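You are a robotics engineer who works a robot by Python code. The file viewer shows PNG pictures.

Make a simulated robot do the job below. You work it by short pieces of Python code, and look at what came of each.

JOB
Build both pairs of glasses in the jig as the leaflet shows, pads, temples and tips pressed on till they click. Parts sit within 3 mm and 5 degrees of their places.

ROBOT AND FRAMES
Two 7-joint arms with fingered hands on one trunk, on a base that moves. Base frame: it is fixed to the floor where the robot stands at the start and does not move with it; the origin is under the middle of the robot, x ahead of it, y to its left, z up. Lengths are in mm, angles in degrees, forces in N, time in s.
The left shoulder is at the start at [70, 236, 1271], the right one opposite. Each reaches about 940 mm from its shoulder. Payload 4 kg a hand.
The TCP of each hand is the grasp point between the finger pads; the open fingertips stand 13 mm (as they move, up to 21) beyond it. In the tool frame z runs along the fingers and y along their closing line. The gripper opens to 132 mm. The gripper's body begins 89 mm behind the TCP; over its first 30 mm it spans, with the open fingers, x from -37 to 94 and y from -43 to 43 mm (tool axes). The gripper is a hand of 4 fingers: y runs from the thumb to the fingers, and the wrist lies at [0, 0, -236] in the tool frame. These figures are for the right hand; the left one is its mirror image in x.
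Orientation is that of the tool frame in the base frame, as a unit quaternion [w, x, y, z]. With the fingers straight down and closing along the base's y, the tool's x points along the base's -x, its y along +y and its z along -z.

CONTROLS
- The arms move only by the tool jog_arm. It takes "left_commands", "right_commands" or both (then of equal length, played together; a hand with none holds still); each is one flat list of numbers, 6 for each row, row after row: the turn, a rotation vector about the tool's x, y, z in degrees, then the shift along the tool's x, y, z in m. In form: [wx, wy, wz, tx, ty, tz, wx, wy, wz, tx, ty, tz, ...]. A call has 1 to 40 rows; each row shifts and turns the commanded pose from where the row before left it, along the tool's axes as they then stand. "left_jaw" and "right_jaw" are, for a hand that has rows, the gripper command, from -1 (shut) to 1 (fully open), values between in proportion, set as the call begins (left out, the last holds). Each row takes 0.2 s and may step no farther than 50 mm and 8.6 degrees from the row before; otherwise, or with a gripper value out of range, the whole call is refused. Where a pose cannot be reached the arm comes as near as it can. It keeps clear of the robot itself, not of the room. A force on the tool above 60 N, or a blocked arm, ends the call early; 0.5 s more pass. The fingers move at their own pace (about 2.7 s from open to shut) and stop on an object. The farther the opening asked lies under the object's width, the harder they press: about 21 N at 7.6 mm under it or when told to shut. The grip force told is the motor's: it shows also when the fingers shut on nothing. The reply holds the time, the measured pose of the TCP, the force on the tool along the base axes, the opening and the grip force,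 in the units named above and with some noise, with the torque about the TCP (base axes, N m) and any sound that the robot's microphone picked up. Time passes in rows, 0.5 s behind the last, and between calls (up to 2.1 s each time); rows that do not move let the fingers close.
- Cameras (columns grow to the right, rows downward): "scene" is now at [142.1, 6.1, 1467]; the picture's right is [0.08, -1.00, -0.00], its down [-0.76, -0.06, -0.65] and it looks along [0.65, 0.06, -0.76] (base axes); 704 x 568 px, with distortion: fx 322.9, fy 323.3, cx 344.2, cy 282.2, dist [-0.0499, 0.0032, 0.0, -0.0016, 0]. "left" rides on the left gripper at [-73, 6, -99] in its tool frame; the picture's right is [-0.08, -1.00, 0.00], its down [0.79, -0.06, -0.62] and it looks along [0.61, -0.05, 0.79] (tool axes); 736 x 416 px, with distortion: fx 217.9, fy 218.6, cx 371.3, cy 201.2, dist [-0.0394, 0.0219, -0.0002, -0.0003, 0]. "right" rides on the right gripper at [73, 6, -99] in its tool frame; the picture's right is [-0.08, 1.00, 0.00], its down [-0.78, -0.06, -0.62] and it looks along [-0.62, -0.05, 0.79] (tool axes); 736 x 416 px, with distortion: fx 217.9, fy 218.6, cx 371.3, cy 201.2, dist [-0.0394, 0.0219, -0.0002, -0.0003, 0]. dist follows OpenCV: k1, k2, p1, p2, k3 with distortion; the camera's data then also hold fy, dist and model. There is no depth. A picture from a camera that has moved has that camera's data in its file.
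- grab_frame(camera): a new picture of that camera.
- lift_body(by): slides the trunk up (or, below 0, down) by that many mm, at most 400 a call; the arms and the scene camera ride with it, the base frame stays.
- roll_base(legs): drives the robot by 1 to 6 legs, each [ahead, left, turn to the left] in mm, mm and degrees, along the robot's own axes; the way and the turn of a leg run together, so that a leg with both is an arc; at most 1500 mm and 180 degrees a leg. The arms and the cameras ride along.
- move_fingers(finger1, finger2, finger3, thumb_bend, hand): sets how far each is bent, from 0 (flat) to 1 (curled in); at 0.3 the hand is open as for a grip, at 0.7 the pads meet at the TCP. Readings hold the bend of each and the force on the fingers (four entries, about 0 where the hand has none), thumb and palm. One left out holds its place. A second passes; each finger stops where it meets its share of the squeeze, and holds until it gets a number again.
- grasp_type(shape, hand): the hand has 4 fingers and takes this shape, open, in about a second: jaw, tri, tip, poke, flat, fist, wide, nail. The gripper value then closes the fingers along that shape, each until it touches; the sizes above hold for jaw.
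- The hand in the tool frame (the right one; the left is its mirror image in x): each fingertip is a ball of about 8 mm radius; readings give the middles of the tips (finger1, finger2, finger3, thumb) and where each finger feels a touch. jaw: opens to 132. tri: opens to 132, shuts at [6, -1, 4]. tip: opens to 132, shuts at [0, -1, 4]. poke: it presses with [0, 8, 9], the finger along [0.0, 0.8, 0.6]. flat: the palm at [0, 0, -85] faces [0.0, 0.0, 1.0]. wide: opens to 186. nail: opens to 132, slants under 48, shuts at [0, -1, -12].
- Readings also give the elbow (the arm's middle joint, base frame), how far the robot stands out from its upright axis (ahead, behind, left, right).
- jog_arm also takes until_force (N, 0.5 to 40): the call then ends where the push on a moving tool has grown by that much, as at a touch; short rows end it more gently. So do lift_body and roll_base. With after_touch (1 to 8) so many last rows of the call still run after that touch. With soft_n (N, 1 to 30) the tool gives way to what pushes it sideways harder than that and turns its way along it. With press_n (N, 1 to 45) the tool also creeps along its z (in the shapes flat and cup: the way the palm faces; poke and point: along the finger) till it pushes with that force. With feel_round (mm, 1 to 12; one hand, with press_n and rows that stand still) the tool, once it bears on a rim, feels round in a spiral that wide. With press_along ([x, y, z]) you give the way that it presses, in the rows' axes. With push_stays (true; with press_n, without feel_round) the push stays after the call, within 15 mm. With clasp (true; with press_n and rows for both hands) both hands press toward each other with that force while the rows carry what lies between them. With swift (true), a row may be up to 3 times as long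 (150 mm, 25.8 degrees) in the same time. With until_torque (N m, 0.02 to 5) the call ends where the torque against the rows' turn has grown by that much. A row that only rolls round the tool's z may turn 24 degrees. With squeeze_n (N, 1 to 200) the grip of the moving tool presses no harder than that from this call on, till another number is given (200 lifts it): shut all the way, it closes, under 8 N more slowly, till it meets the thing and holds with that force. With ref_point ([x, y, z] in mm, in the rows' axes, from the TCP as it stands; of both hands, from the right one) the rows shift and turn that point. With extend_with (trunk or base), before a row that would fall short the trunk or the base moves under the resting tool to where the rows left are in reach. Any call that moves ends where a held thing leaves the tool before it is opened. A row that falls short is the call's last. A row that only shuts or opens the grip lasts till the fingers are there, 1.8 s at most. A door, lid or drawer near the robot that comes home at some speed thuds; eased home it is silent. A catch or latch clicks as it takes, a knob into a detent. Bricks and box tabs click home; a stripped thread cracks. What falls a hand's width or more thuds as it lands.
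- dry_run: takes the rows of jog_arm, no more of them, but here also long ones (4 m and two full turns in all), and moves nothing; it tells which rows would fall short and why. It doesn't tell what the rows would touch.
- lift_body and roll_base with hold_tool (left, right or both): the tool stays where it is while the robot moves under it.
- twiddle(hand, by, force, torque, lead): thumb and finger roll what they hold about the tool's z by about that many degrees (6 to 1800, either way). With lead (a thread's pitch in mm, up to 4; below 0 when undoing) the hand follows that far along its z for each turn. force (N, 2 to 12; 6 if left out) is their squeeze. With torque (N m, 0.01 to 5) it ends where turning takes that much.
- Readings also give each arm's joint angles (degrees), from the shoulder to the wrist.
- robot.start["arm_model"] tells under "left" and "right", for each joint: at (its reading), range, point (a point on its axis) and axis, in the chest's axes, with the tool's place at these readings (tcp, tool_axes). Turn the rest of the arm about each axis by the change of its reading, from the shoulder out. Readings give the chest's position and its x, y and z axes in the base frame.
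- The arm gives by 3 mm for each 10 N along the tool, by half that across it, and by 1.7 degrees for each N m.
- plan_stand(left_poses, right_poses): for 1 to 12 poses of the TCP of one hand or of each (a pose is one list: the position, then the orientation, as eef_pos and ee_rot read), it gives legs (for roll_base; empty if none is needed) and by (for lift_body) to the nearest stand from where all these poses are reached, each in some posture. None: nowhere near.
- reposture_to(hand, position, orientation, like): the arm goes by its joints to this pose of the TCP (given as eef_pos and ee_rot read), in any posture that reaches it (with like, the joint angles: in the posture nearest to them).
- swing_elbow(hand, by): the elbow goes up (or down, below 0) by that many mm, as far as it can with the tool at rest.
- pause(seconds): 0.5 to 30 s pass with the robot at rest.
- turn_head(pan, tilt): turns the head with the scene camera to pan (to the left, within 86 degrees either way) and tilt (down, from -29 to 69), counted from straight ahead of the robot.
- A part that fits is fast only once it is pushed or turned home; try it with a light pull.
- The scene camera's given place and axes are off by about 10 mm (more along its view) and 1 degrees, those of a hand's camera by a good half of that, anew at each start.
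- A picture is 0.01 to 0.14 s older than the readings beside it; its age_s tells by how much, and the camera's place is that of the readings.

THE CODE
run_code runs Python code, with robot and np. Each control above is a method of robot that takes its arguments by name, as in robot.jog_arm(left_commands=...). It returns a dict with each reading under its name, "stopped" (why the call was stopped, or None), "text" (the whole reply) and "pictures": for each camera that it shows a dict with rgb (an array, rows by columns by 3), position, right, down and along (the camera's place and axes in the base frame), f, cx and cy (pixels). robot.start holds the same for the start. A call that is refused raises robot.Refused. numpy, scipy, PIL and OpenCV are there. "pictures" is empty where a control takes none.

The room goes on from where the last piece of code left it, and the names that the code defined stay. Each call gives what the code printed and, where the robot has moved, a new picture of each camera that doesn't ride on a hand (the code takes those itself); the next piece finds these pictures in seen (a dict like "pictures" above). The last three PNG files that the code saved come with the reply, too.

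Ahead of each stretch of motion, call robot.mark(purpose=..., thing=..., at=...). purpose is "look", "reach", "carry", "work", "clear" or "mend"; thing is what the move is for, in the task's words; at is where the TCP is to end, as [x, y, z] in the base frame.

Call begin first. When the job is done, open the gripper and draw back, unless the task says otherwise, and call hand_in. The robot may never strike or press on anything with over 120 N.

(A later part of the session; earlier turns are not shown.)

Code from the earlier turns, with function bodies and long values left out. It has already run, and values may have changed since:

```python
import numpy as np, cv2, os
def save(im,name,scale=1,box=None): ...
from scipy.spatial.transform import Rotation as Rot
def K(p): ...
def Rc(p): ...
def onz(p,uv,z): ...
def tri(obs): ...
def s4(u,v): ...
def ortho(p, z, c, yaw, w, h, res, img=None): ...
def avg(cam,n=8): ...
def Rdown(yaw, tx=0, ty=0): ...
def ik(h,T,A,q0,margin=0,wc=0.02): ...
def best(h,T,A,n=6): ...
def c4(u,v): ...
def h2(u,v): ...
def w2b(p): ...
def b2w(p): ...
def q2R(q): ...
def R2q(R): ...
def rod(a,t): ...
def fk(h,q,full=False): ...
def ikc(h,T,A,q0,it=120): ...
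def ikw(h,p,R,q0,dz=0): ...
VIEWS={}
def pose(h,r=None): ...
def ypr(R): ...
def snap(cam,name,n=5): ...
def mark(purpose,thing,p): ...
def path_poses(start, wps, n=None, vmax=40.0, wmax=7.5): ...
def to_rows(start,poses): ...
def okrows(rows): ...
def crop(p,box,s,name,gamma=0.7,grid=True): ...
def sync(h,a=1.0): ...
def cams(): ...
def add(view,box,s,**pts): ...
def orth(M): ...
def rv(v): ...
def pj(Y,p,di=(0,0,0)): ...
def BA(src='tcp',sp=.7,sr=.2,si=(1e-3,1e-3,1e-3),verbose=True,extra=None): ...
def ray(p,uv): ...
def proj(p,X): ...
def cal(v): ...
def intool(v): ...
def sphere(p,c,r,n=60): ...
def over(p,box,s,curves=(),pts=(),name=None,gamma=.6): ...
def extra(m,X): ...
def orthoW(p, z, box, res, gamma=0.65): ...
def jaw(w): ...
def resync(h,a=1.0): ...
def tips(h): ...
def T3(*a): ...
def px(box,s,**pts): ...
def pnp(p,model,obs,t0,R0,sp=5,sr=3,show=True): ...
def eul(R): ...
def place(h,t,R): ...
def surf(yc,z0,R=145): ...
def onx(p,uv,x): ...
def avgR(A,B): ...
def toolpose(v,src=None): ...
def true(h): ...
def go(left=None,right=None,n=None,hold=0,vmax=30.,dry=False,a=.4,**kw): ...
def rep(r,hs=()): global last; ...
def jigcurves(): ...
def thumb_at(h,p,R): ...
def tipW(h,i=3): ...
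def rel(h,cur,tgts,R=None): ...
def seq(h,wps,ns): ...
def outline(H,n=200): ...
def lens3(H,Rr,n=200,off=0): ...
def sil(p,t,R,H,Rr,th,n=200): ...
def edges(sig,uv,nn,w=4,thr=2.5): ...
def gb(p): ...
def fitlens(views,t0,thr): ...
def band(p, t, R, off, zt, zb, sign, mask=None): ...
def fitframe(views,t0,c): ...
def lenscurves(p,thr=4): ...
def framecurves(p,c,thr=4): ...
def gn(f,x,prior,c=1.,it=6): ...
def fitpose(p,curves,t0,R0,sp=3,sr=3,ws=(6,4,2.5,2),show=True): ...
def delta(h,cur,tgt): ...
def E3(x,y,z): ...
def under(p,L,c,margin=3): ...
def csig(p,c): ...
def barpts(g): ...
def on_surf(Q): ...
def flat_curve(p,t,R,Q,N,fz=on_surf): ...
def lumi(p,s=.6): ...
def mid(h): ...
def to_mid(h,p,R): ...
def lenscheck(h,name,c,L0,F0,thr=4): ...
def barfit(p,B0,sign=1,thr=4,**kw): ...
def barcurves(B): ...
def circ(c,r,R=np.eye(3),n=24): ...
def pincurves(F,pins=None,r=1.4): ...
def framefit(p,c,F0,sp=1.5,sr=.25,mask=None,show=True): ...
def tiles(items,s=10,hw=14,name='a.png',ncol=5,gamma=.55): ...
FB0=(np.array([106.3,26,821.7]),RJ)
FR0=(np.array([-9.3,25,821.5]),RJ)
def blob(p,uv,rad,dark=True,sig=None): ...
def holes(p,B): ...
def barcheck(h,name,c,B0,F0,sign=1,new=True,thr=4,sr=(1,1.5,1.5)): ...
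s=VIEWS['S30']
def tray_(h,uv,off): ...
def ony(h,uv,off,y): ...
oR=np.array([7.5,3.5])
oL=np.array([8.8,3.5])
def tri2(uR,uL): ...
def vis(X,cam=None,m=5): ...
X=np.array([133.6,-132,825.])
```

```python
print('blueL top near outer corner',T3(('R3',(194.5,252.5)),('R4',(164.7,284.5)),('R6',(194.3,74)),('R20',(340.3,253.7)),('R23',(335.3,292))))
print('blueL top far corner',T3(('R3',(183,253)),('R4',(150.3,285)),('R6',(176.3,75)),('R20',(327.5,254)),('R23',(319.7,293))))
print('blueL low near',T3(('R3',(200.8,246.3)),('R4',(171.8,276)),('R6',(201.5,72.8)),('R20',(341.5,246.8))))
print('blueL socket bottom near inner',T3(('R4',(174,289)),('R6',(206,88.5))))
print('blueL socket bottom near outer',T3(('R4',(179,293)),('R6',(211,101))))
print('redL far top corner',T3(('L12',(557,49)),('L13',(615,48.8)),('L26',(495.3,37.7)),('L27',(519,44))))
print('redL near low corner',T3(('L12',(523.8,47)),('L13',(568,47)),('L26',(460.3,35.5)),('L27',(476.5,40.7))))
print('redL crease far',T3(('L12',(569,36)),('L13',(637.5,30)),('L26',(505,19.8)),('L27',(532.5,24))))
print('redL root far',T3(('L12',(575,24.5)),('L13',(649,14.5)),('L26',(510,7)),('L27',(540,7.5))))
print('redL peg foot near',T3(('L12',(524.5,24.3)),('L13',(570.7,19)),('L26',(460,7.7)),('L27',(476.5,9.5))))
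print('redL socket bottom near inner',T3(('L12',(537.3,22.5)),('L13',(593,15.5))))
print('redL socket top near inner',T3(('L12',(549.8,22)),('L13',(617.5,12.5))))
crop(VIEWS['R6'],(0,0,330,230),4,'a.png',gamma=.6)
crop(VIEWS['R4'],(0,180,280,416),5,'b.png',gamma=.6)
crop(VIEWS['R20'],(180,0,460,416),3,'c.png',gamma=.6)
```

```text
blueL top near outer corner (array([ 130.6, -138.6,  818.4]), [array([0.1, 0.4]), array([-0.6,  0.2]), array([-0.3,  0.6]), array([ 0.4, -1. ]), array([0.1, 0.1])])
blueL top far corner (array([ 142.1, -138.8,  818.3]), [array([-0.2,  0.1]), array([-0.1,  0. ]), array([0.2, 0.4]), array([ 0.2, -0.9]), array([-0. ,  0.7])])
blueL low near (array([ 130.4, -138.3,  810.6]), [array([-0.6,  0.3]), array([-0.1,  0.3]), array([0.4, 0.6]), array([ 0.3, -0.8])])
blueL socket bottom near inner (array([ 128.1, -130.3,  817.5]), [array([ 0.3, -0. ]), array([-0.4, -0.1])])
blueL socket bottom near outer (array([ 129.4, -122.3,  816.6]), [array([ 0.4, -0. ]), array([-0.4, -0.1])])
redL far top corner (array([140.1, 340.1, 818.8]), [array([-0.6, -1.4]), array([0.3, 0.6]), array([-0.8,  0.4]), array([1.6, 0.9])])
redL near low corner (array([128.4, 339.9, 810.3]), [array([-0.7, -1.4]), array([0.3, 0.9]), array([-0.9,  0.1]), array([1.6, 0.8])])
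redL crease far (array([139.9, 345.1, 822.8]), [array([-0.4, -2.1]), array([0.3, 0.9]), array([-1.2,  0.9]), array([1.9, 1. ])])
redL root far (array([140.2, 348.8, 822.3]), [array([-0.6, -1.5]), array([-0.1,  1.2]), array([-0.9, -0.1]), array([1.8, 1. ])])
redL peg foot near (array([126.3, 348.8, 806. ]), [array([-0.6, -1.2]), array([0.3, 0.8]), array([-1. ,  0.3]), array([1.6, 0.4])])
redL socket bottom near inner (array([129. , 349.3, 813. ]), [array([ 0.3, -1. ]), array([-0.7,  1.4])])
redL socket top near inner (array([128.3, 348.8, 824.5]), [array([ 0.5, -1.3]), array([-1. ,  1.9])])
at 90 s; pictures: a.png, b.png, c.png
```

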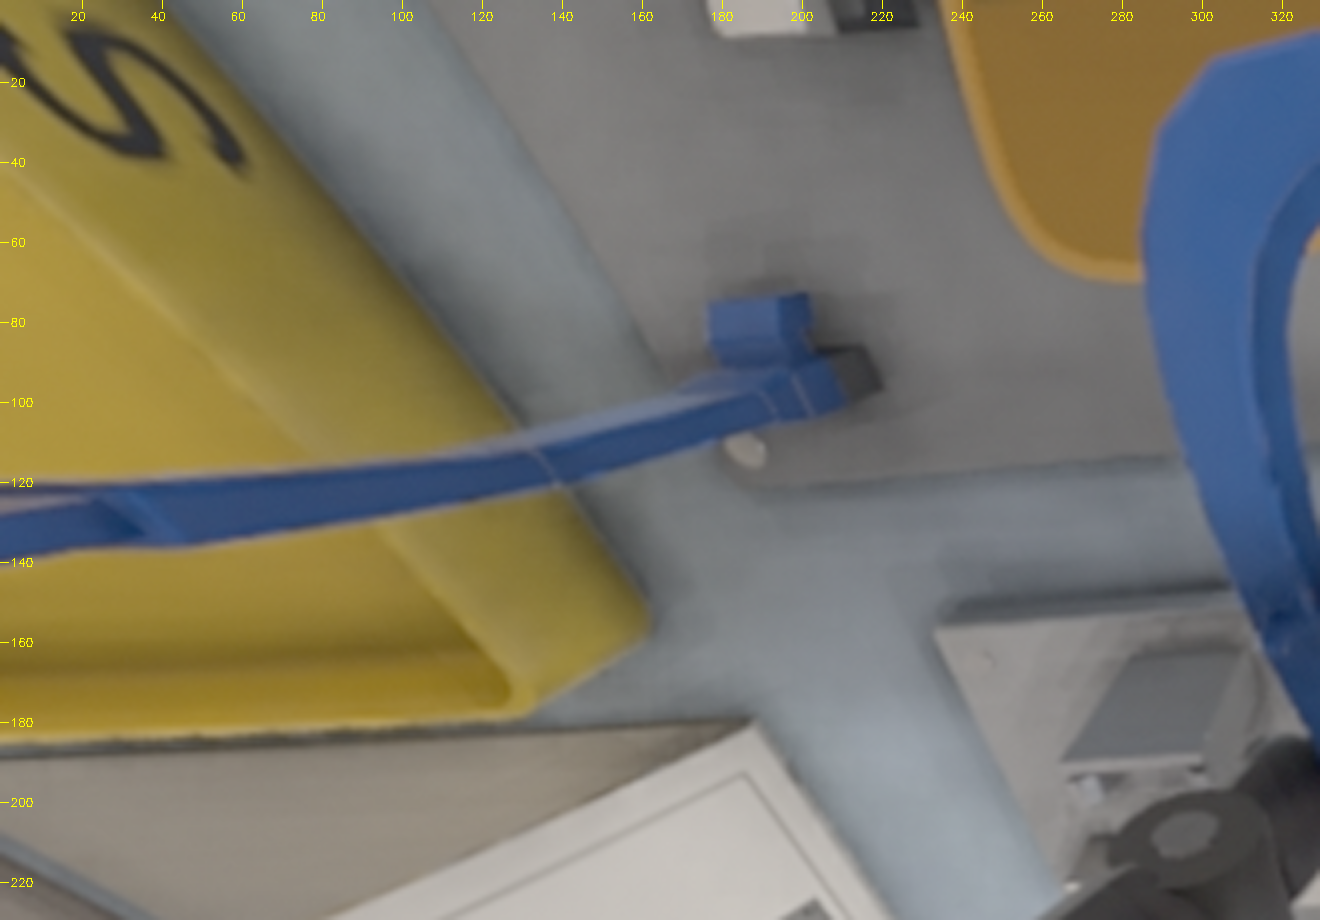

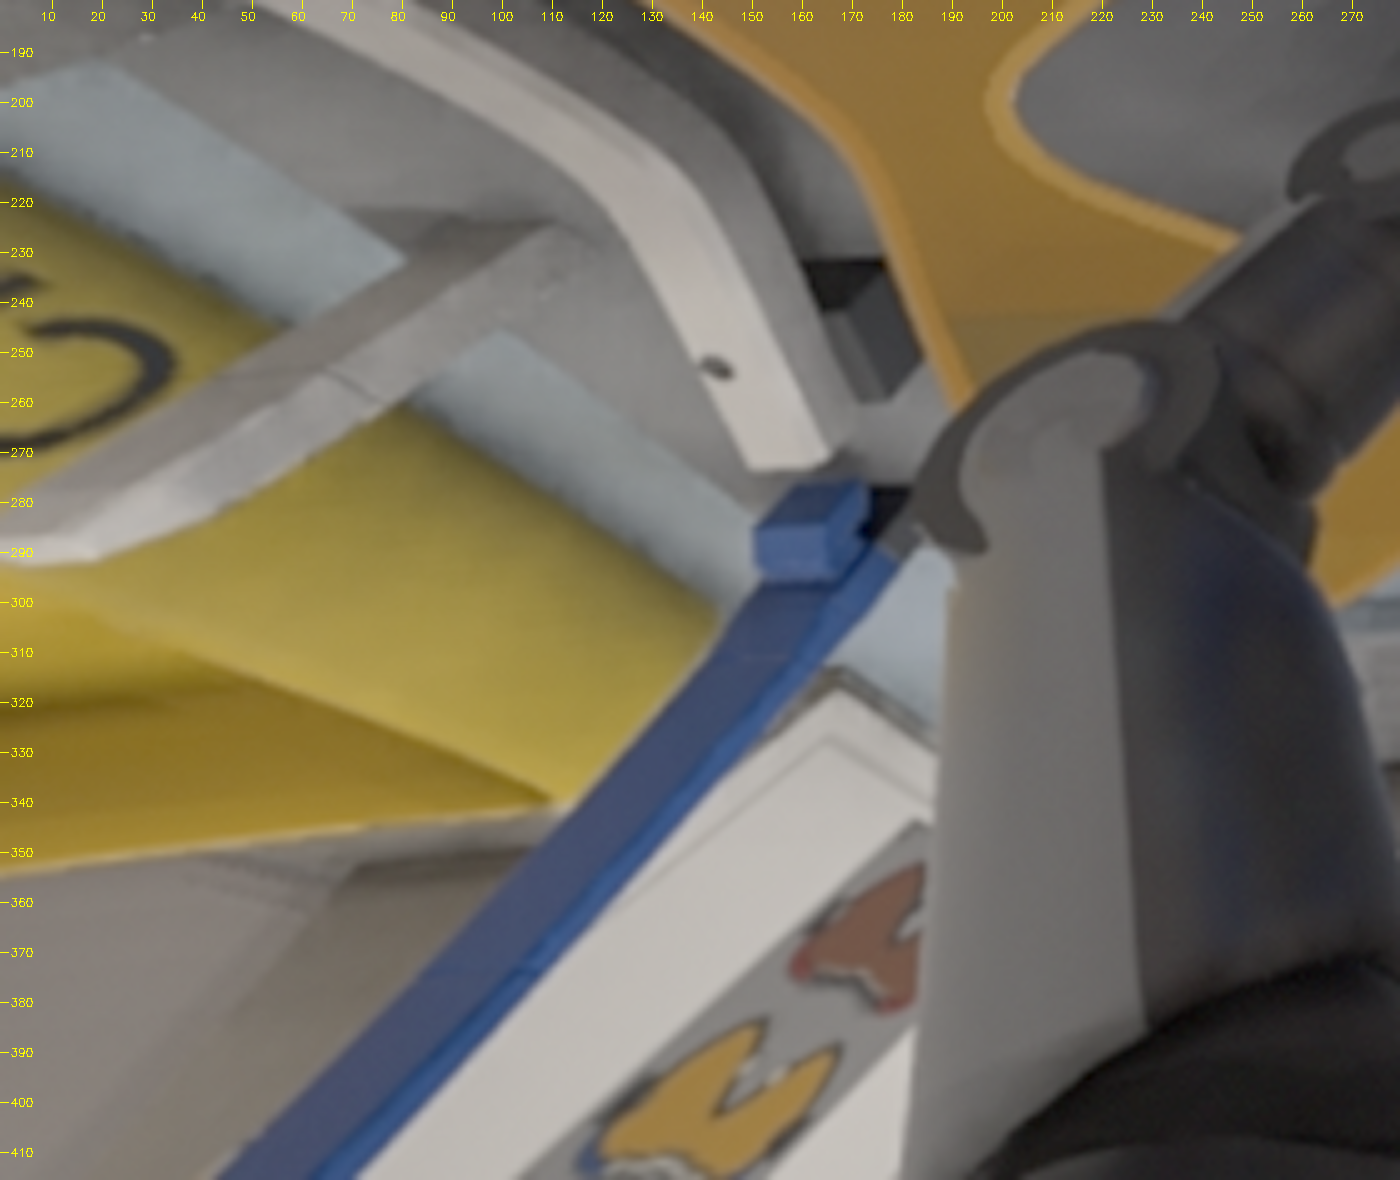

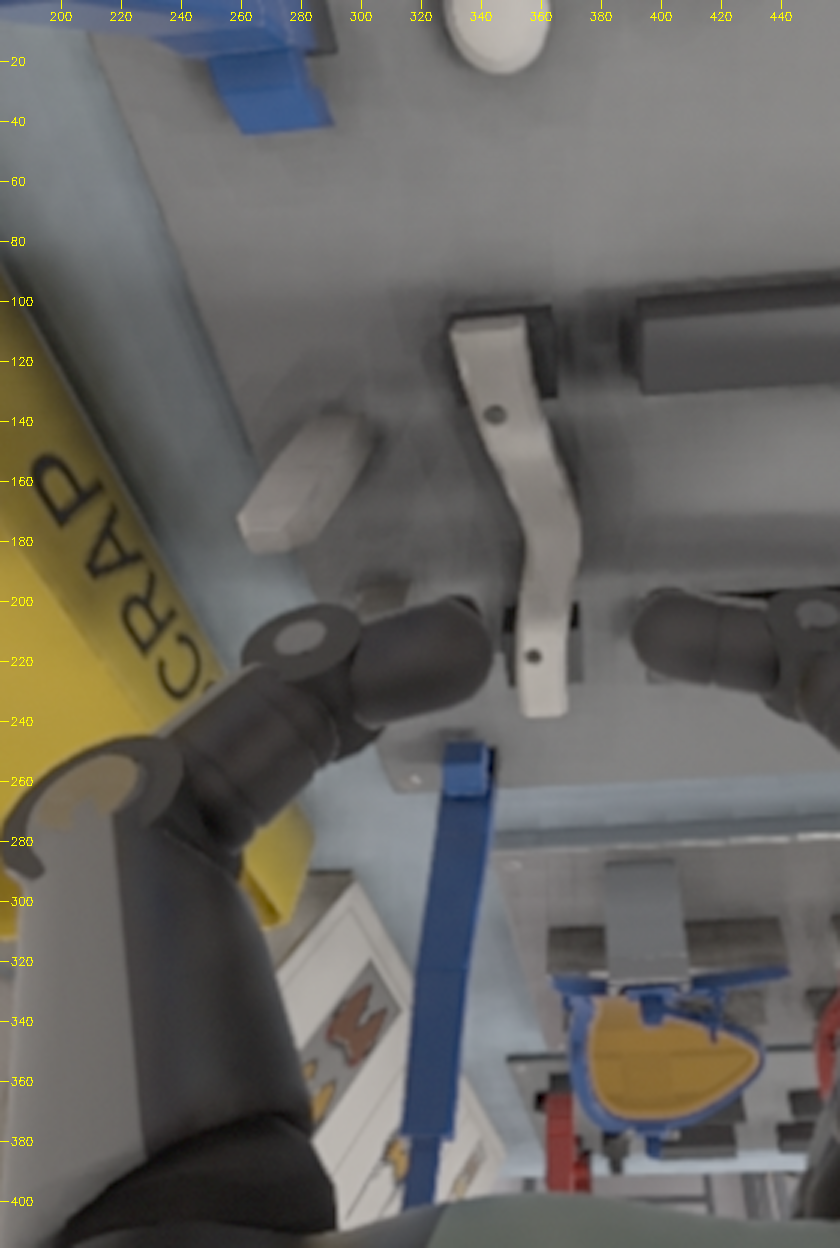

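```python
a=orthoW(cal('L26'),815,(-110,190,160,370),.3,gamma=.6);b=orthoW(cal('L27'),815,(-110,190,160,370),.3,gamma=.6)
save(np.hstack([a,b]),'a.png')
a=orthoW(cal('R20'),815,(-110,190,-330,-120),.3,gamma=.6);b=orthoW(cal('R23'),815,(-110,190,-330,-120),.3,gamma=.6)
save(np.hstack([a,b]),'b.png')
```

```text
at 90 s; pictures: a.png, b.png
```

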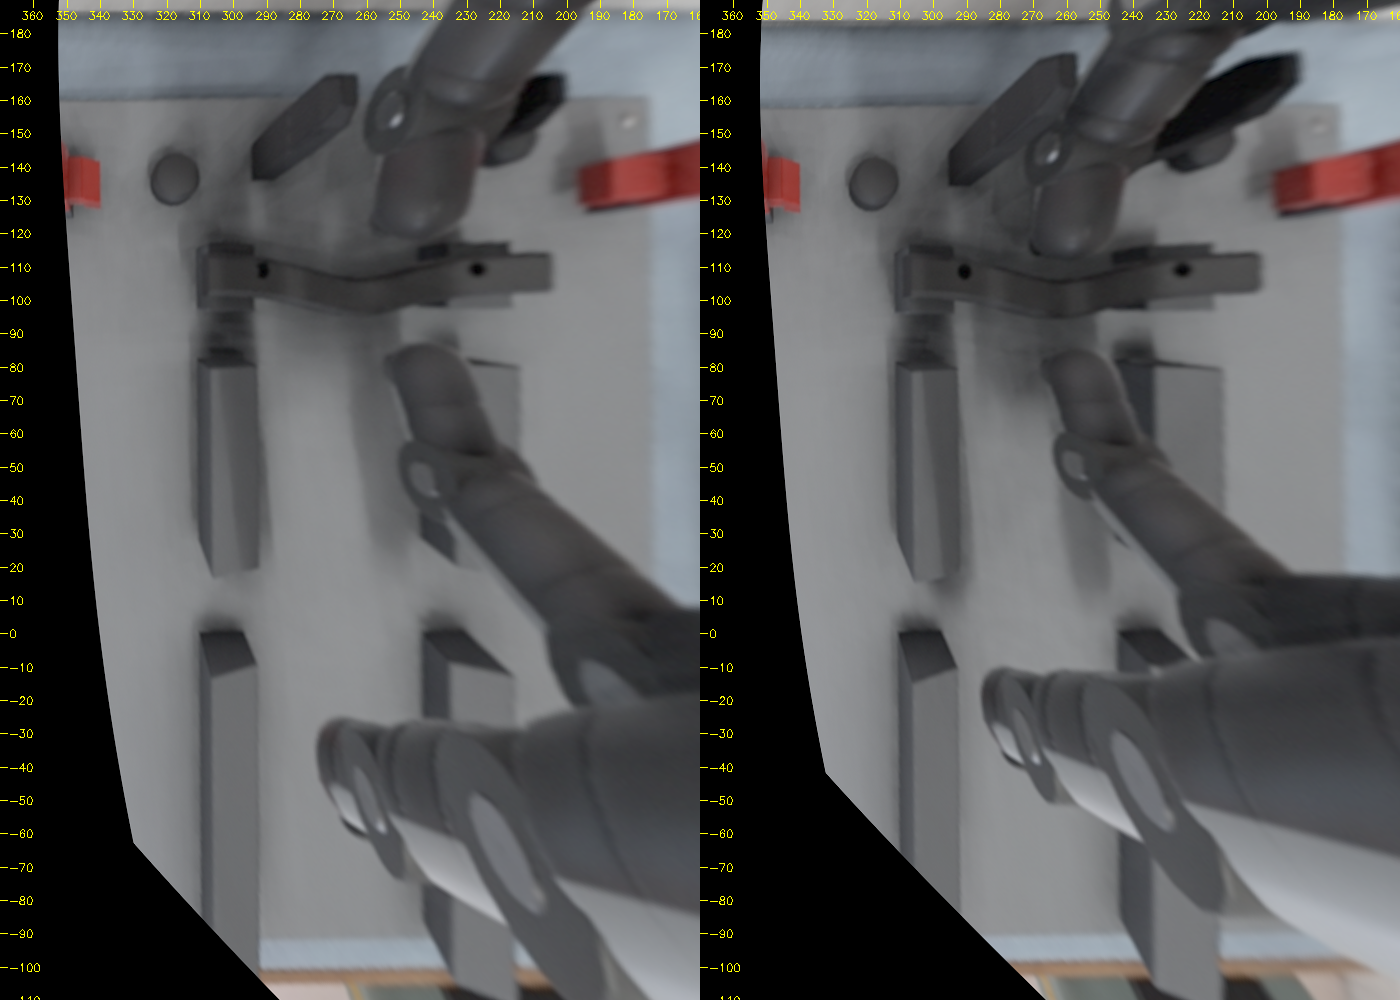

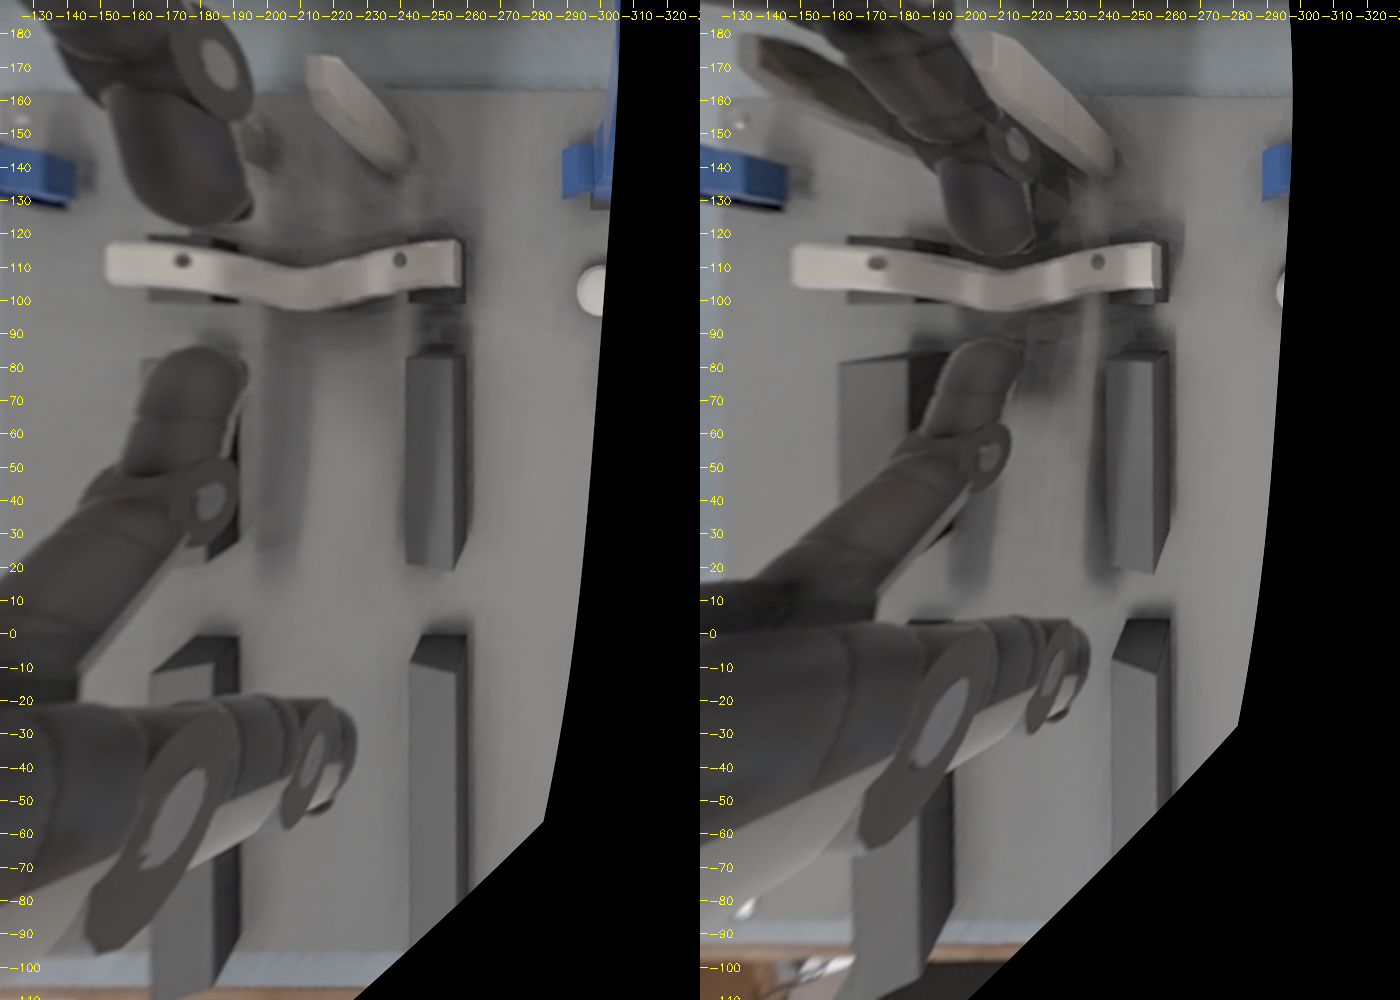

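```python
def caps(a,b,r0,r1,n=None):
    a,b=np.array(a,float),np.array(b,float);n=n or int(np.linalg.norm(b-a)/5)+2;u=np.linspace(0,1,n)[:,None]
    return np.c_[a+(b-a)*u,r0+(r1-r0)*u]
def handS(h,shape='nail',w=26,spare=(101,-10)):
    P={}
    if shape=='nail': tf=(0,w/2+7.7,-11);tt=(0,-w/2-10.5,-12.5);jf=(0,w/2+28,-19);jt=(0,-w/2-29,-19)
    else: tf=(0,w/2+7.7,5.3);tt=(0,-w/2-10,3.3);jf=(0,w/2+24,-11);jt=(0,-w/2-18,-16)
    kf=(0,47+w*.28,-46);kt=(0,-49-w*.3,-46)
    P['tipF']=caps(tf,jf,8.3,9);P['tipT']=caps(tt,jt,9.3,10.3)
    P['finger']=np.vstack([caps(jf,kf,9.5,11),caps(kf,(0,33,-88),11,11.5)])
    P['thumb']=np.vstack([caps(jt,kt,10.5,13),caps(kt,(0,-32,-88),13,15)])
    sp=[]
    for x in [23,-23]:
        y,z=spare;f=(101-y)/23
        j=(x,82-14*f,-26+8*f);k=(x,60-7*f,-53+4*f)
        sp+=[caps((x,y,z),j,9.5,9.5),caps(j,k,9.5,11),caps(k,(x,33,-88),11,11.5)]
    P['spare']=np.vstack(sp)
    g=np.array([[x,y,z,12] for x in np.linspace(-28,28,7) for y in np.linspace(-31,31,7) for z in np.linspace(-97,-128,4)])
    P['palm']=g
    P['box']=np.array([[x,y,z,4] for x in [-42,-51] for y in [-8,1,10] for z in np.linspace(-100,-124,4)])
    P['cam']=np.vstack([caps((38,6,-106),(75,6,-106),5,5),caps((38,6,-120),(80,6,-119),3,3),[[82,2,-106,14.5],[82,10,-106,14.5]]])
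    P['wrist']=np.vstack([caps((0,0,-145),(0,0,-200),34,36),[[0,0,-236,46]]])
    if h=='left':
        for k in P: P[k]=P[k]*[-1,1,1,1]
    return P
def boxes_temple(X,Yb,Yt,z0,s):
    # z0: socket bottom ; s: side of the tab
    out=[]
    for za in np.arange(0,113,8.):
        y=Yb+(Yt-Yb)*(za+4)/113;hw=7.5 if za<88 else 4
        out.append([X-hw,X+hw,y-4.3,y+4.3,z0+za,min(z0+za+8,z0+113)])
    out.append([X-7,X+7,min(Yb,Yb+s*13),max(Yb,Yb+s*13),z0-5,z0+8]);return out
def boxes_tip(X0,Y0,X1,Y1):
    return [[X0+(X1-X0)*u-6.5,X0+(X1-X0)*u+6.5,Y0+(Y1-Y0)*u-4,Y0+(Y1-Y0)*u+4,803+46*u-5,803+46*u+3] for u in np.linspace(.1,.97,8)]
OB={}
OB['tRedL']=boxes_temple(134,352.7,348,815,-1);OB['tRedR']=boxes_temple(134,180,184,815,1)
OB['tBlueL']=boxes_temple(135,-126.5,-132,815,-1);OB['tBlueR']=boxes_temple(135,-301,-296,815,1)
OB['eB1']=boxes_tip(142,289,145.4,289);OB['eB2']=boxes_tip(142,244,146,245);OB['eW1']=boxes_tip(144,-191.5,149.7,-191.5);OB['eW2']=boxes_tip(144,-236.5,148,-236.5)
for nm,yc,dx in [('trayR',265.5,0),('trayB',-214.5,2)]:
    L=[]
    for s_ in [1,-1]:
        y=sorted([yc+s_*28,yc+s_*45.5]);L+=[[20+dx,81+dx,*y,800,822],[-92+dx,-4+dx,*y,800,827.5],[97+dx,117+dx,*y,800,819]]
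    OB[nm]=L
OB['scrap']=[[188,400,-330,-58,800,850]]
OB['pW1']=[[67.6,83.6,-318.7,-302.7,800,814]];OB['pW2']=[[93.5,109.5,-309.5,-293.5,800,814]];OB['pB1']=[[128.3,144.3,309,325,800,814]];OB['pB2']=[[139,155,207,223,800,814]]
for nm,F0_ in [('blue',FB0),('red',FR0)]:
    x0,y0,z0=F0_[0];L=[]
    for y in np.arange(-80,80,5.):
        ya=max(abs(y),abs(y+5));zz=z0+140-np.sqrt(140**2-ya**2)
        L.append([x0-(25 if ya<6 else 50 if ya<16 else 80),x0+6,y0+y,y0+y+5,800,zz+3.3]);L.append([x0+(-2 if ya<12 else 3),x0+16,y0+y,y0+y+5,800,zz+(9 if ya<50 else 4)])
    for s_ in [1,-1]:
        y=sorted([y0+s_*76,y0+s_*93]);L.append([x0-22.3-14,x0-22.3+14,*y,800,z0+30])
        y=sorted([y0+s_*81.5,y0+s_*85.5]);L.append([x0-22.3-4.5,x0-22.3+4.5,*y,800,z0+38])
    OB[nm]=L
def sdb(S,Bx):
    Bx=np.array(Bx,float);lo=Bx[:,[0,2,4]];hi=Bx[:,[1,3,5]]
    d=np.maximum(lo[None]-S[:,None,:3],S[:,None,:3]-hi[None])
    return (np.linalg.norm(np.maximum(d,0),axis=2)+np.minimum(d.max(2),0)-S[:,3:4]).min(1)
NL=np.array([-np.cos(np.radians(35)),0,np.sin(np.radians(35))])
def clear(P,t,R,skip=(),extra=None,tipsfloor=False,detail=False):
    names=np.concatenate([[k]*len(v) for k,v in P.items()]);S=np.vstack(list(P.values()));S=np.c_[t+S[:,:3]@R.T,S[:,3]]
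    res={}
    for k,v in list(OB.items())+list((extra or {}).items()):
        if k in skip: continue
        v=np.array(v,float)
        if (S[:,0].min()-80>v[:,1].max()) or (S[:,1].min()-80>v[:,3].max()) or (S[:,1].max()+80<v[:,2].min()): continue
        res[k]=sdb(S,v)
    d=(S[:,:3]-[197.5,0,800])@NL-S[:,3];d[S[:,1]<-100]=99;res['leaflet']=d
    d=S[:,2]-S[:,3]-803
    if not tipsfloor: d[np.isin(names,['tipF','tipT'])]=99
    res['mat']=d
    o=sorted([(round(float(d.min()),1),k,str(names[d.argmin()])) for k,d in res.items()])
    return o[:4] if detail else o[0]
def Rl(yaw,lean,tx=0): return Rdown(yaw,tx)@rv([0,lean,0]) if False else Rot.from_euler('z',yaw,degrees=True).as_matrix()@np.diag([-1.,1,-1])@Rot.from_euler('x',tx,degrees=True).as_matrix()@Rot.from_euler('y',lean,degrees=True).as_matrix()
print(Rl(90,20)[:,2],Rl(90,0,-7)[:,2],Rdown(90,-7)[:,2])
PADS={'pW1':('right',(75.6,-310.7)),'pW2':('right',(101.5,-301.5)),'pB1':('left',(136.3,317)),'pB2':('left',(147,215))}
for nm,(h,xy) in PADS.items():
    out=[]
    for shape in ['nail','tip']:
        P=handS(h,shape,26);m=np.array([0,-1.4,-11.7] if shape=='nail' else [0,-1.1,4.3])
        for yaw in range(-70,241,10):
            for lean in range(-40,41,10):
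                R=Rl(yaw,lean,-5);c=clear(P,np.array([*xy,814.5 if shape=='nail' else 816])-R@m,R,skip=[nm])
                out.append((c[0],shape,yaw,lean,c[1],c[2]))
    out.sort(reverse=True);print(nm)
    for o in out[:14]: print('  ',o)
```

```text
[-0.  -0.3 -0.9] [-0.1  0.  -1. ] [-0.1  0.  -1. ]
pW1
   (13.0, 'tip', 200, 30, 'trayB', 'thumb')
   (12.9, 'tip', 210, 20, 'pW2', 'tipF')
   (12.9, 'tip', 200, 20, 'tBlueR', 'cam')
   (12.8, 'tip', 210, 30, 'pW2', 'tipF')
   (11.6, 'tip', 20, -10, 'trayB', 'finger')
   (11.1, 'tip', 190, 20, 'trayB', 'thumb')
   (10.2, 'tip', 190, 30, 'trayB', 'thumb')
   (10.0, 'tip', 220, 20, 'pW2', 'tipF')
   (10.0, 'tip', 220, 10, 'tBlueR', 'cam')
   (10.0, 'tip', 10, -10, 'trayB', 'finger')
   (9.9, 'tip', 220, 30, 'pW2', 'tipF')
   (9.9, 'tip', 10, -20, 'trayB', 'finger')
   (9.6, 'tip', 180, 20, 'pW2', 'tipT')
   (9.3, 'tip', 220, 0, 'tBlueR', 'palm')
pW2
   (10.2, 'tip', 210, 30, 'trayB', 'thumb')
   (8.8, 'tip', 220, 20, 'pW1', 'tipT')
   (8.7, 'tip', 220, 30, 'pW1', 'tipT')
   (8.6, 'tip', 210, 40, 'mat', 'spare')
   (8.3, 'tip', 220, 40, 'pW1', 'tipT')
   (8.0, 'tip', 210, 20, 'tBlueR', 'cam')
   (6.7, 'tip', 200, 30, 'trayB', 'thumb')
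   (6.1, 'tip', 30, -20, 'trayB', 'spare')
   (6.0, 'tip', 200, 20, 'tBlueR', 'cam')
   (5.8, 'tip', 200, 40, 'trayB', 'thumb')
   (5.6, 'tip', 190, 20, 'tBlueR', 'cam')
   (5.4, 'tip', 10, -20, 'trayB', 'finger')
   (5.3, 'tip', 230, 20, 'tBlueR', 'tipF')
   (5.1, 'tip', 230, 30, 'tBlueR', 'tipF')
pB1
   (3.7, 'tip', 70, -20, 'eB1', 'thumb')
   (1.6, 'tip', 80, -10, 'trayR', 'tipF')
   (1.5, 'nail', 60, -20, 'mat', 'spare')
   (1.4, 'tip', 70, -10, 'tRedL', 'palm')
   (1.4, 'tip', 70, -30, 'eB1', 'thumb')
   (0.5, 'nail', 70, -20, 'tRedL', 'cam')
   (0.1, 'tip', 60, 40, 'tRedL', 'palm')
   (-0.5, 'nail', 50, -20, 'eB1', 'tipT')
   (-1.0, 'nail', 70, -10, 'tRedL', 'palm')
   (-1.1, 'tip', 80, -20, 'trayR', 'spare')
   (-1.1, 'tip', 60, -10, 'tRedL', 'palm')
   (-1.1, 'tip', 60, -20, 'eB1', 'thumb')
   (-1.6, 'tip', 70, -40, 'trayR', 'spare')
   (-2.0, 'nail', 60, -30, 'mat', 'spare')
pB2
   (5.3, 'tip', 110, 20, 'trayR', 'tipF')
   (2.7, 'tip', 110, 30, 'trayR', 'spare')
   (2.3, 'tip', 120, 40, 'tRedR', 'tipF')
   (2.3, 'tip', 120, 30, 'tRedR', 'tipF')
   (2.0, 'tip', 120, 20, 'tRedR', 'tipF')
   (1.6, 'tip', 100, 10, 'tRedR', 'palm')
   (1.2, 'nail', 120, 20, 'tRedR', 'tipF')
   (0.6, 'tip', 50, 20, 'trayR', 'spare')
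   (0.4, 'nail', 110, 20, 'trayR', 'spare')
   (-0.3, 'tip', 60, 20, 'trayR', 'tipF')
   (-1.1, 'tip', 100, 20, 'trayR', 'spare')
   (-1.3, 'tip', 130, 40, 'tRedR', 'tipF')
   (-1.5, 'tip', 40, 20, 'eB2', 'tipF')
   (-1.6, 'tip', 130, 30, 'tRedR', 'tipF')
at 90 s; pictures: none, as the robot has not moved
```

```python
X=np.array([143,289,826.])
tiles([(cal(v),X,[]) for v in ['L3','L6','L12','L13','L26','L27']],s=5,hw=62,ncol=3,name='a.png',gamma=.38)
X=np.array([145,-236.5,826.])
print([(a,int(c)) for a,b,c in vis(X,'right')])
tiles([(cal(v),X,[]) for v in ['R2b','R3','R10','R13','R20','R23']],s=5,hw=62,ncol=3,name='b.png',gamma=.9)
```

```text
[('R0', 398), ('R1', 324), ('R1b', 324), ('R2', 275), ('R2b', 275), ('R3', 230), ('R10', 159), ('R12', 145), ('R13', 140), ('R14', 138), ('R14b', 139), ('R20', 137), ('R21', 108), ('R22', 106), ('R23', 104), ('R24', 104)]
at 90 s; pictures: a.png, b.png
```

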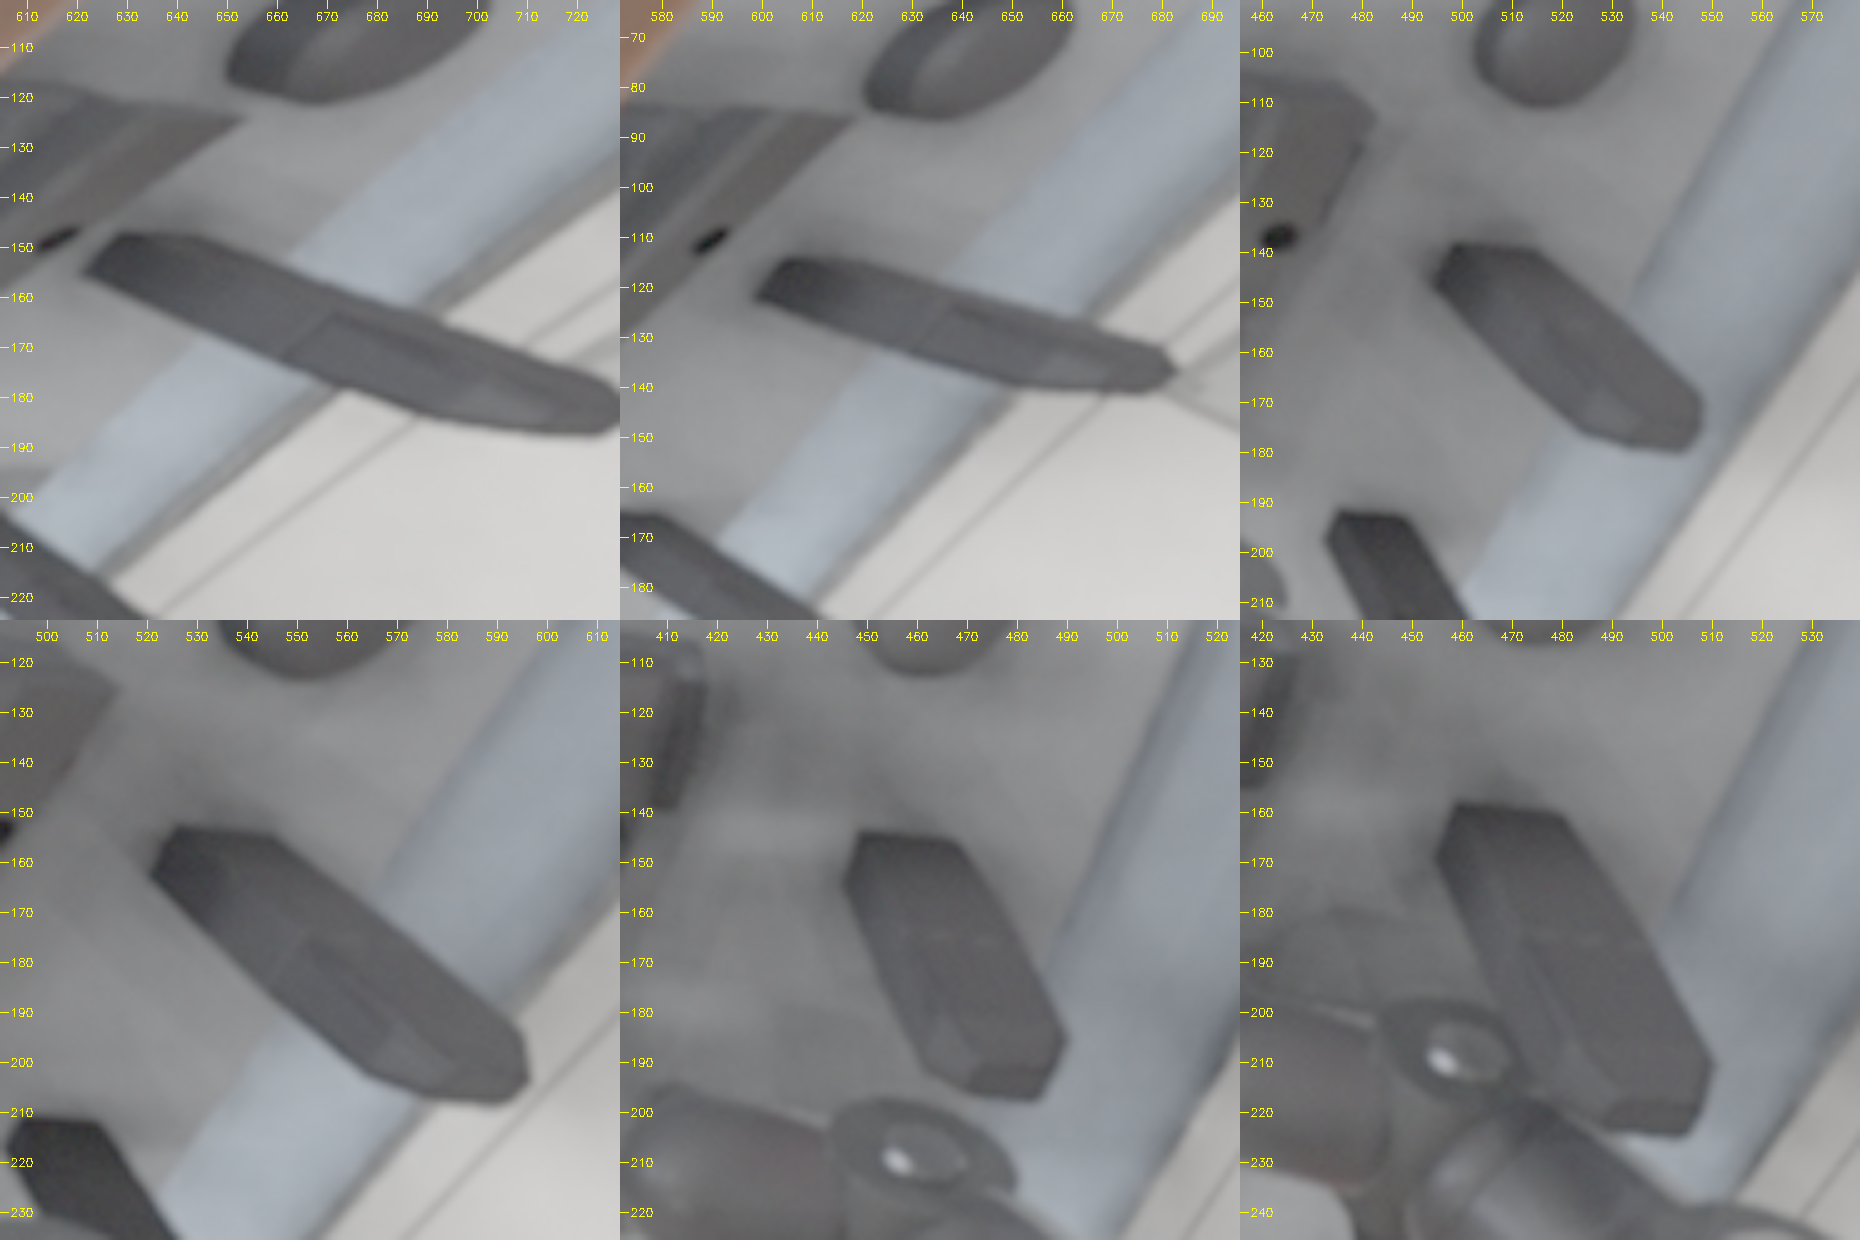

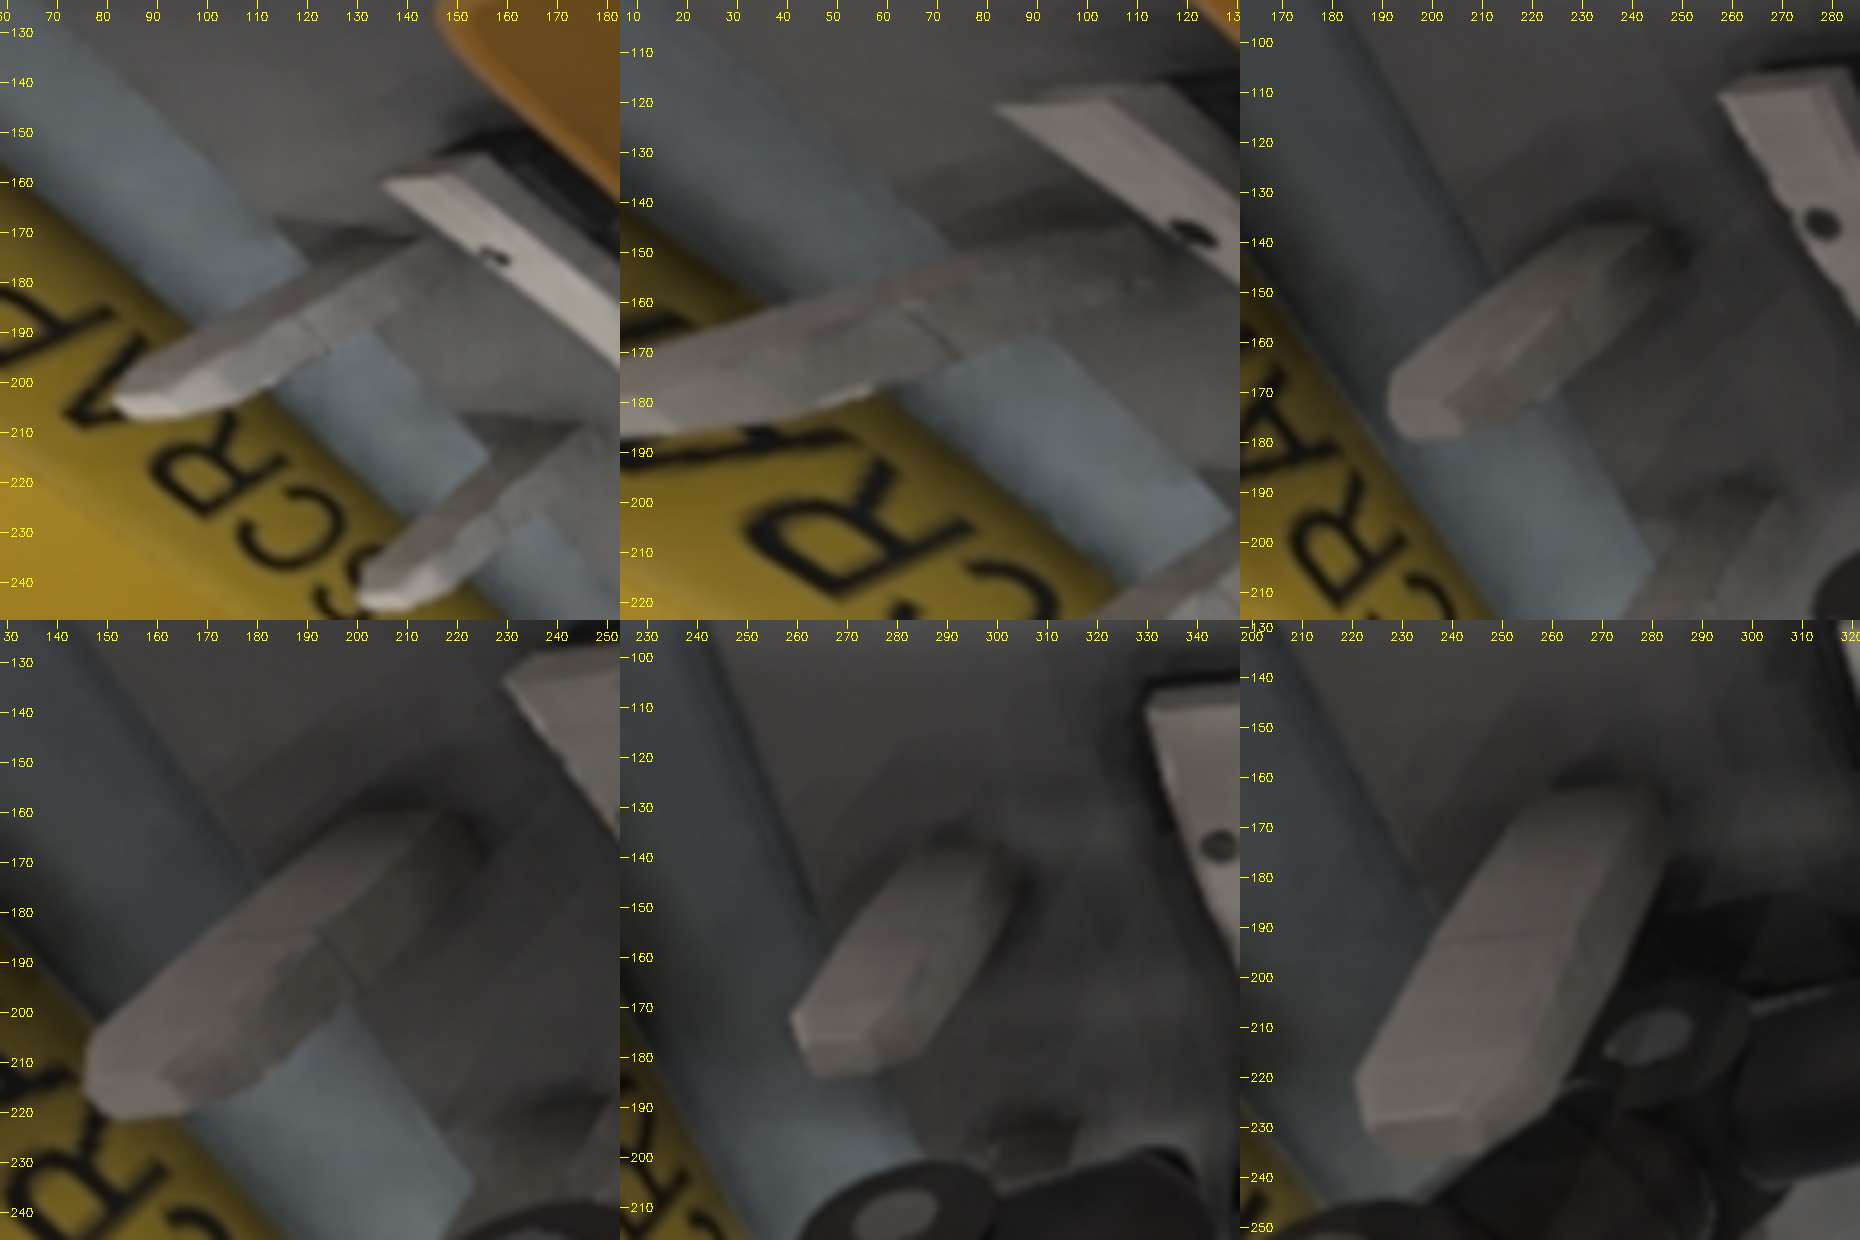

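```python
print('eB1 base near +Y',T3(('L3',(628,147.3)),('L6',(604,114.3)),('L12',(498.3,138.3)),('L13',(526,153)),('L26',(448.5,144)),('L27',(458.7,158.5))))
print('eB1 base near -Y',T3(('L3',(621,155)),('L6',(598,122)),('L12',(494,146)),('L13',(520.3,162.5)),('L26',(445,154)),('L27',(454.5,169.3))))
print('eB1 base far +Y',T3(('L3',(645,148)),('L6',(618,114.7)),('L12',(515,140)),('L13',(545.5,155)),('L26',(468.3,146.3)),('L27',(480.3,160.7))))
print('eB1 top far -Y',T3(('L3',(725,187.5)),('L6',(677,141.3)),('L12',(544.5,180)),('L13',(591.5,208.5)),('L26',(484,197.7)),('L27',(505,224.7))))
print('eB1 top far +Y',T3(('L6',(682.5,136.5)),('L12',(548,175)),('L13',(596.5,203.5)),('L26',(486.5,191.5)),('L27',(507.5,218.5))))
print('eB1 top near +Y',T3(('L26',(472,190.5)),('L27',(490,217.5)),('L13',(579,202))))
print('eB1 top near -Y',T3(('L26',(470,197)),('L27',(487.5,223.5)),('L13',(573,207.5)),('L12',(532,179))))
print('eB1 mid near +Y',T3(('L3',(670.5,163)),('L6',(637.5,123.5)),('L13',(552,175)),('L27',(471,184))))
print('eW2 mid near -Y',T3(('R2b',(118.7,186)),('R3',(63.5,161.5)),('R13',(192,184)),('R23',(264.5,191))))
print('eW2 mid near +Y',T3(('R2b',(125,194)),('R3',(75,171)),('R13',(200,196))))
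print('eW2 top far -Y',T3(('R2b',(81.5,203.5)),('R10',(191,174.5)),('R13',(145.5,215.5)),('R20',(262,177)),('R23',(223,229.7))))
print('eW2 top near -Y',T3(('R10',(202,173.5)),('R13',(160,214)),('R20',(274.5,176)),('R23',(242,227.5))))
print('eW2 top far +Y',T3(('R2b',(85,207)),('R10',(194.5,179.3)),('R13',(150.5,221)),('R20',(264.5,183.5)),('R23',(227.5,236.7))))
print('eW2 base near -Y',T3(('R10',(244,137)),('R13',(218,159.5)),('R23',(279.5,162))))
X=np.array([143,244,826.])
tiles([(cal(v),X,[]) for v in ['L3','L6','L12','L15','L26','L27']],s=7,hw=42,ncol=3,name='a.png',gamma=.38)
```

```text
eB1 base near +Y (array([139.1, 290.2, 804.7]), [array([0.3, 0.1]), array([-0.4,  0.6]), array([-0.4, -1.5]), array([-0.1,  0.3]), array([-0.4,  0.1]), array([1. , 0.6])])
eB1 base near -Y (array([138.5, 284.3, 805.3]), [array([0.1, 0.3]), array([-0.3,  0.7]), array([-0.2, -0.8]), array([0.2, 0.1]), array([-0.6, -0.3]), array([ 0.8, -0.1])])
eB1 base far +Y (array([150.6, 290.4, 804.7]), [array([-0.4,  0.3]), array([0.3, 1. ]), array([-0.4, -1.7]), array([-0.3, -0.1]), array([-0.4, -0.2]), array([1. , 0.6])])
eB1 top far -Y (array([147.7, 285.8, 849.2]), [array([-0.5,  0.7]), array([-0.2,  0.9]), array([-0.2, -2.3]), array([ 0.4, -0.2]), array([-0.2, -0. ]), array([0.6, 1.2])])
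eB1 top far +Y (array([147.5, 288.8, 849.3]), [array([-0.3,  0.9]), array([-0.8, -2.1]), array([ 0.1, -0.5]), array([-0.3,  0.6]), array([1.4, 1.7])])
eB1 top near +Y (array([142.1, 287.4, 847.4]), [array([-0.8,  0.1]), array([1.3, 0.4]), array([-0.3, -0.4])])
eB1 top near -Y (array([143.4, 283.2, 846.3]), [array([-0.1,  0.2]), array([1.4, 0.7]), array([0.4, 0.2]), array([-1.3, -0.7])])
eB1 mid near +Y (array([137.7, 291.2, 831. ]), [array([ 1.2, -0. ]), array([-0.6,  0.2]), array([-0.8, -0.8]), array([0.5, 0.6])])
eW2 mid near -Y (array([ 141.2, -238.6,  829.8]), [array([0.1, 0.4]), array([ 0.3, -0.5]), array([-0.7,  0.3]), array([ 0.3, -0.4])])
eW2 mid near +Y (array([ 139.4, -232.5,  831.5]), [array([ 0.2, -0.5]), array([-0.5,  0.4]), array([0.1, 0.3])])
eW2 top far -Y (array([ 150.9, -236.3,  848.5]), [array([1.3, 0.1]), array([-0.6, -0.2]), array([-2. ,  0.2]), array([ 0.4, -0.2]), array([0.4, 0.1])])
eW2 top near -Y (array([ 144.9, -236. ,  847.9]), [array([0.3, 0.1]), array([-0.3,  0.1]), array([ 0.1, -0.1]), array([-0.3, -0.1])])
eW2 top far +Y (array([ 150.6, -233.3,  849. ]), [array([1.5, 0.1]), array([-0.8,  0.4]), array([-1.9,  0.8]), array([ 0.4, -1.2]), array([0.4, 0. ])])
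eW2 base near -Y (array([ 141.7, -238.4,  804.3]), [array([ 0.7, -0.4]), array([-0.6,  0.6]), array([-0.3, -0.1])])
at 90 s; pictures: a.png
```

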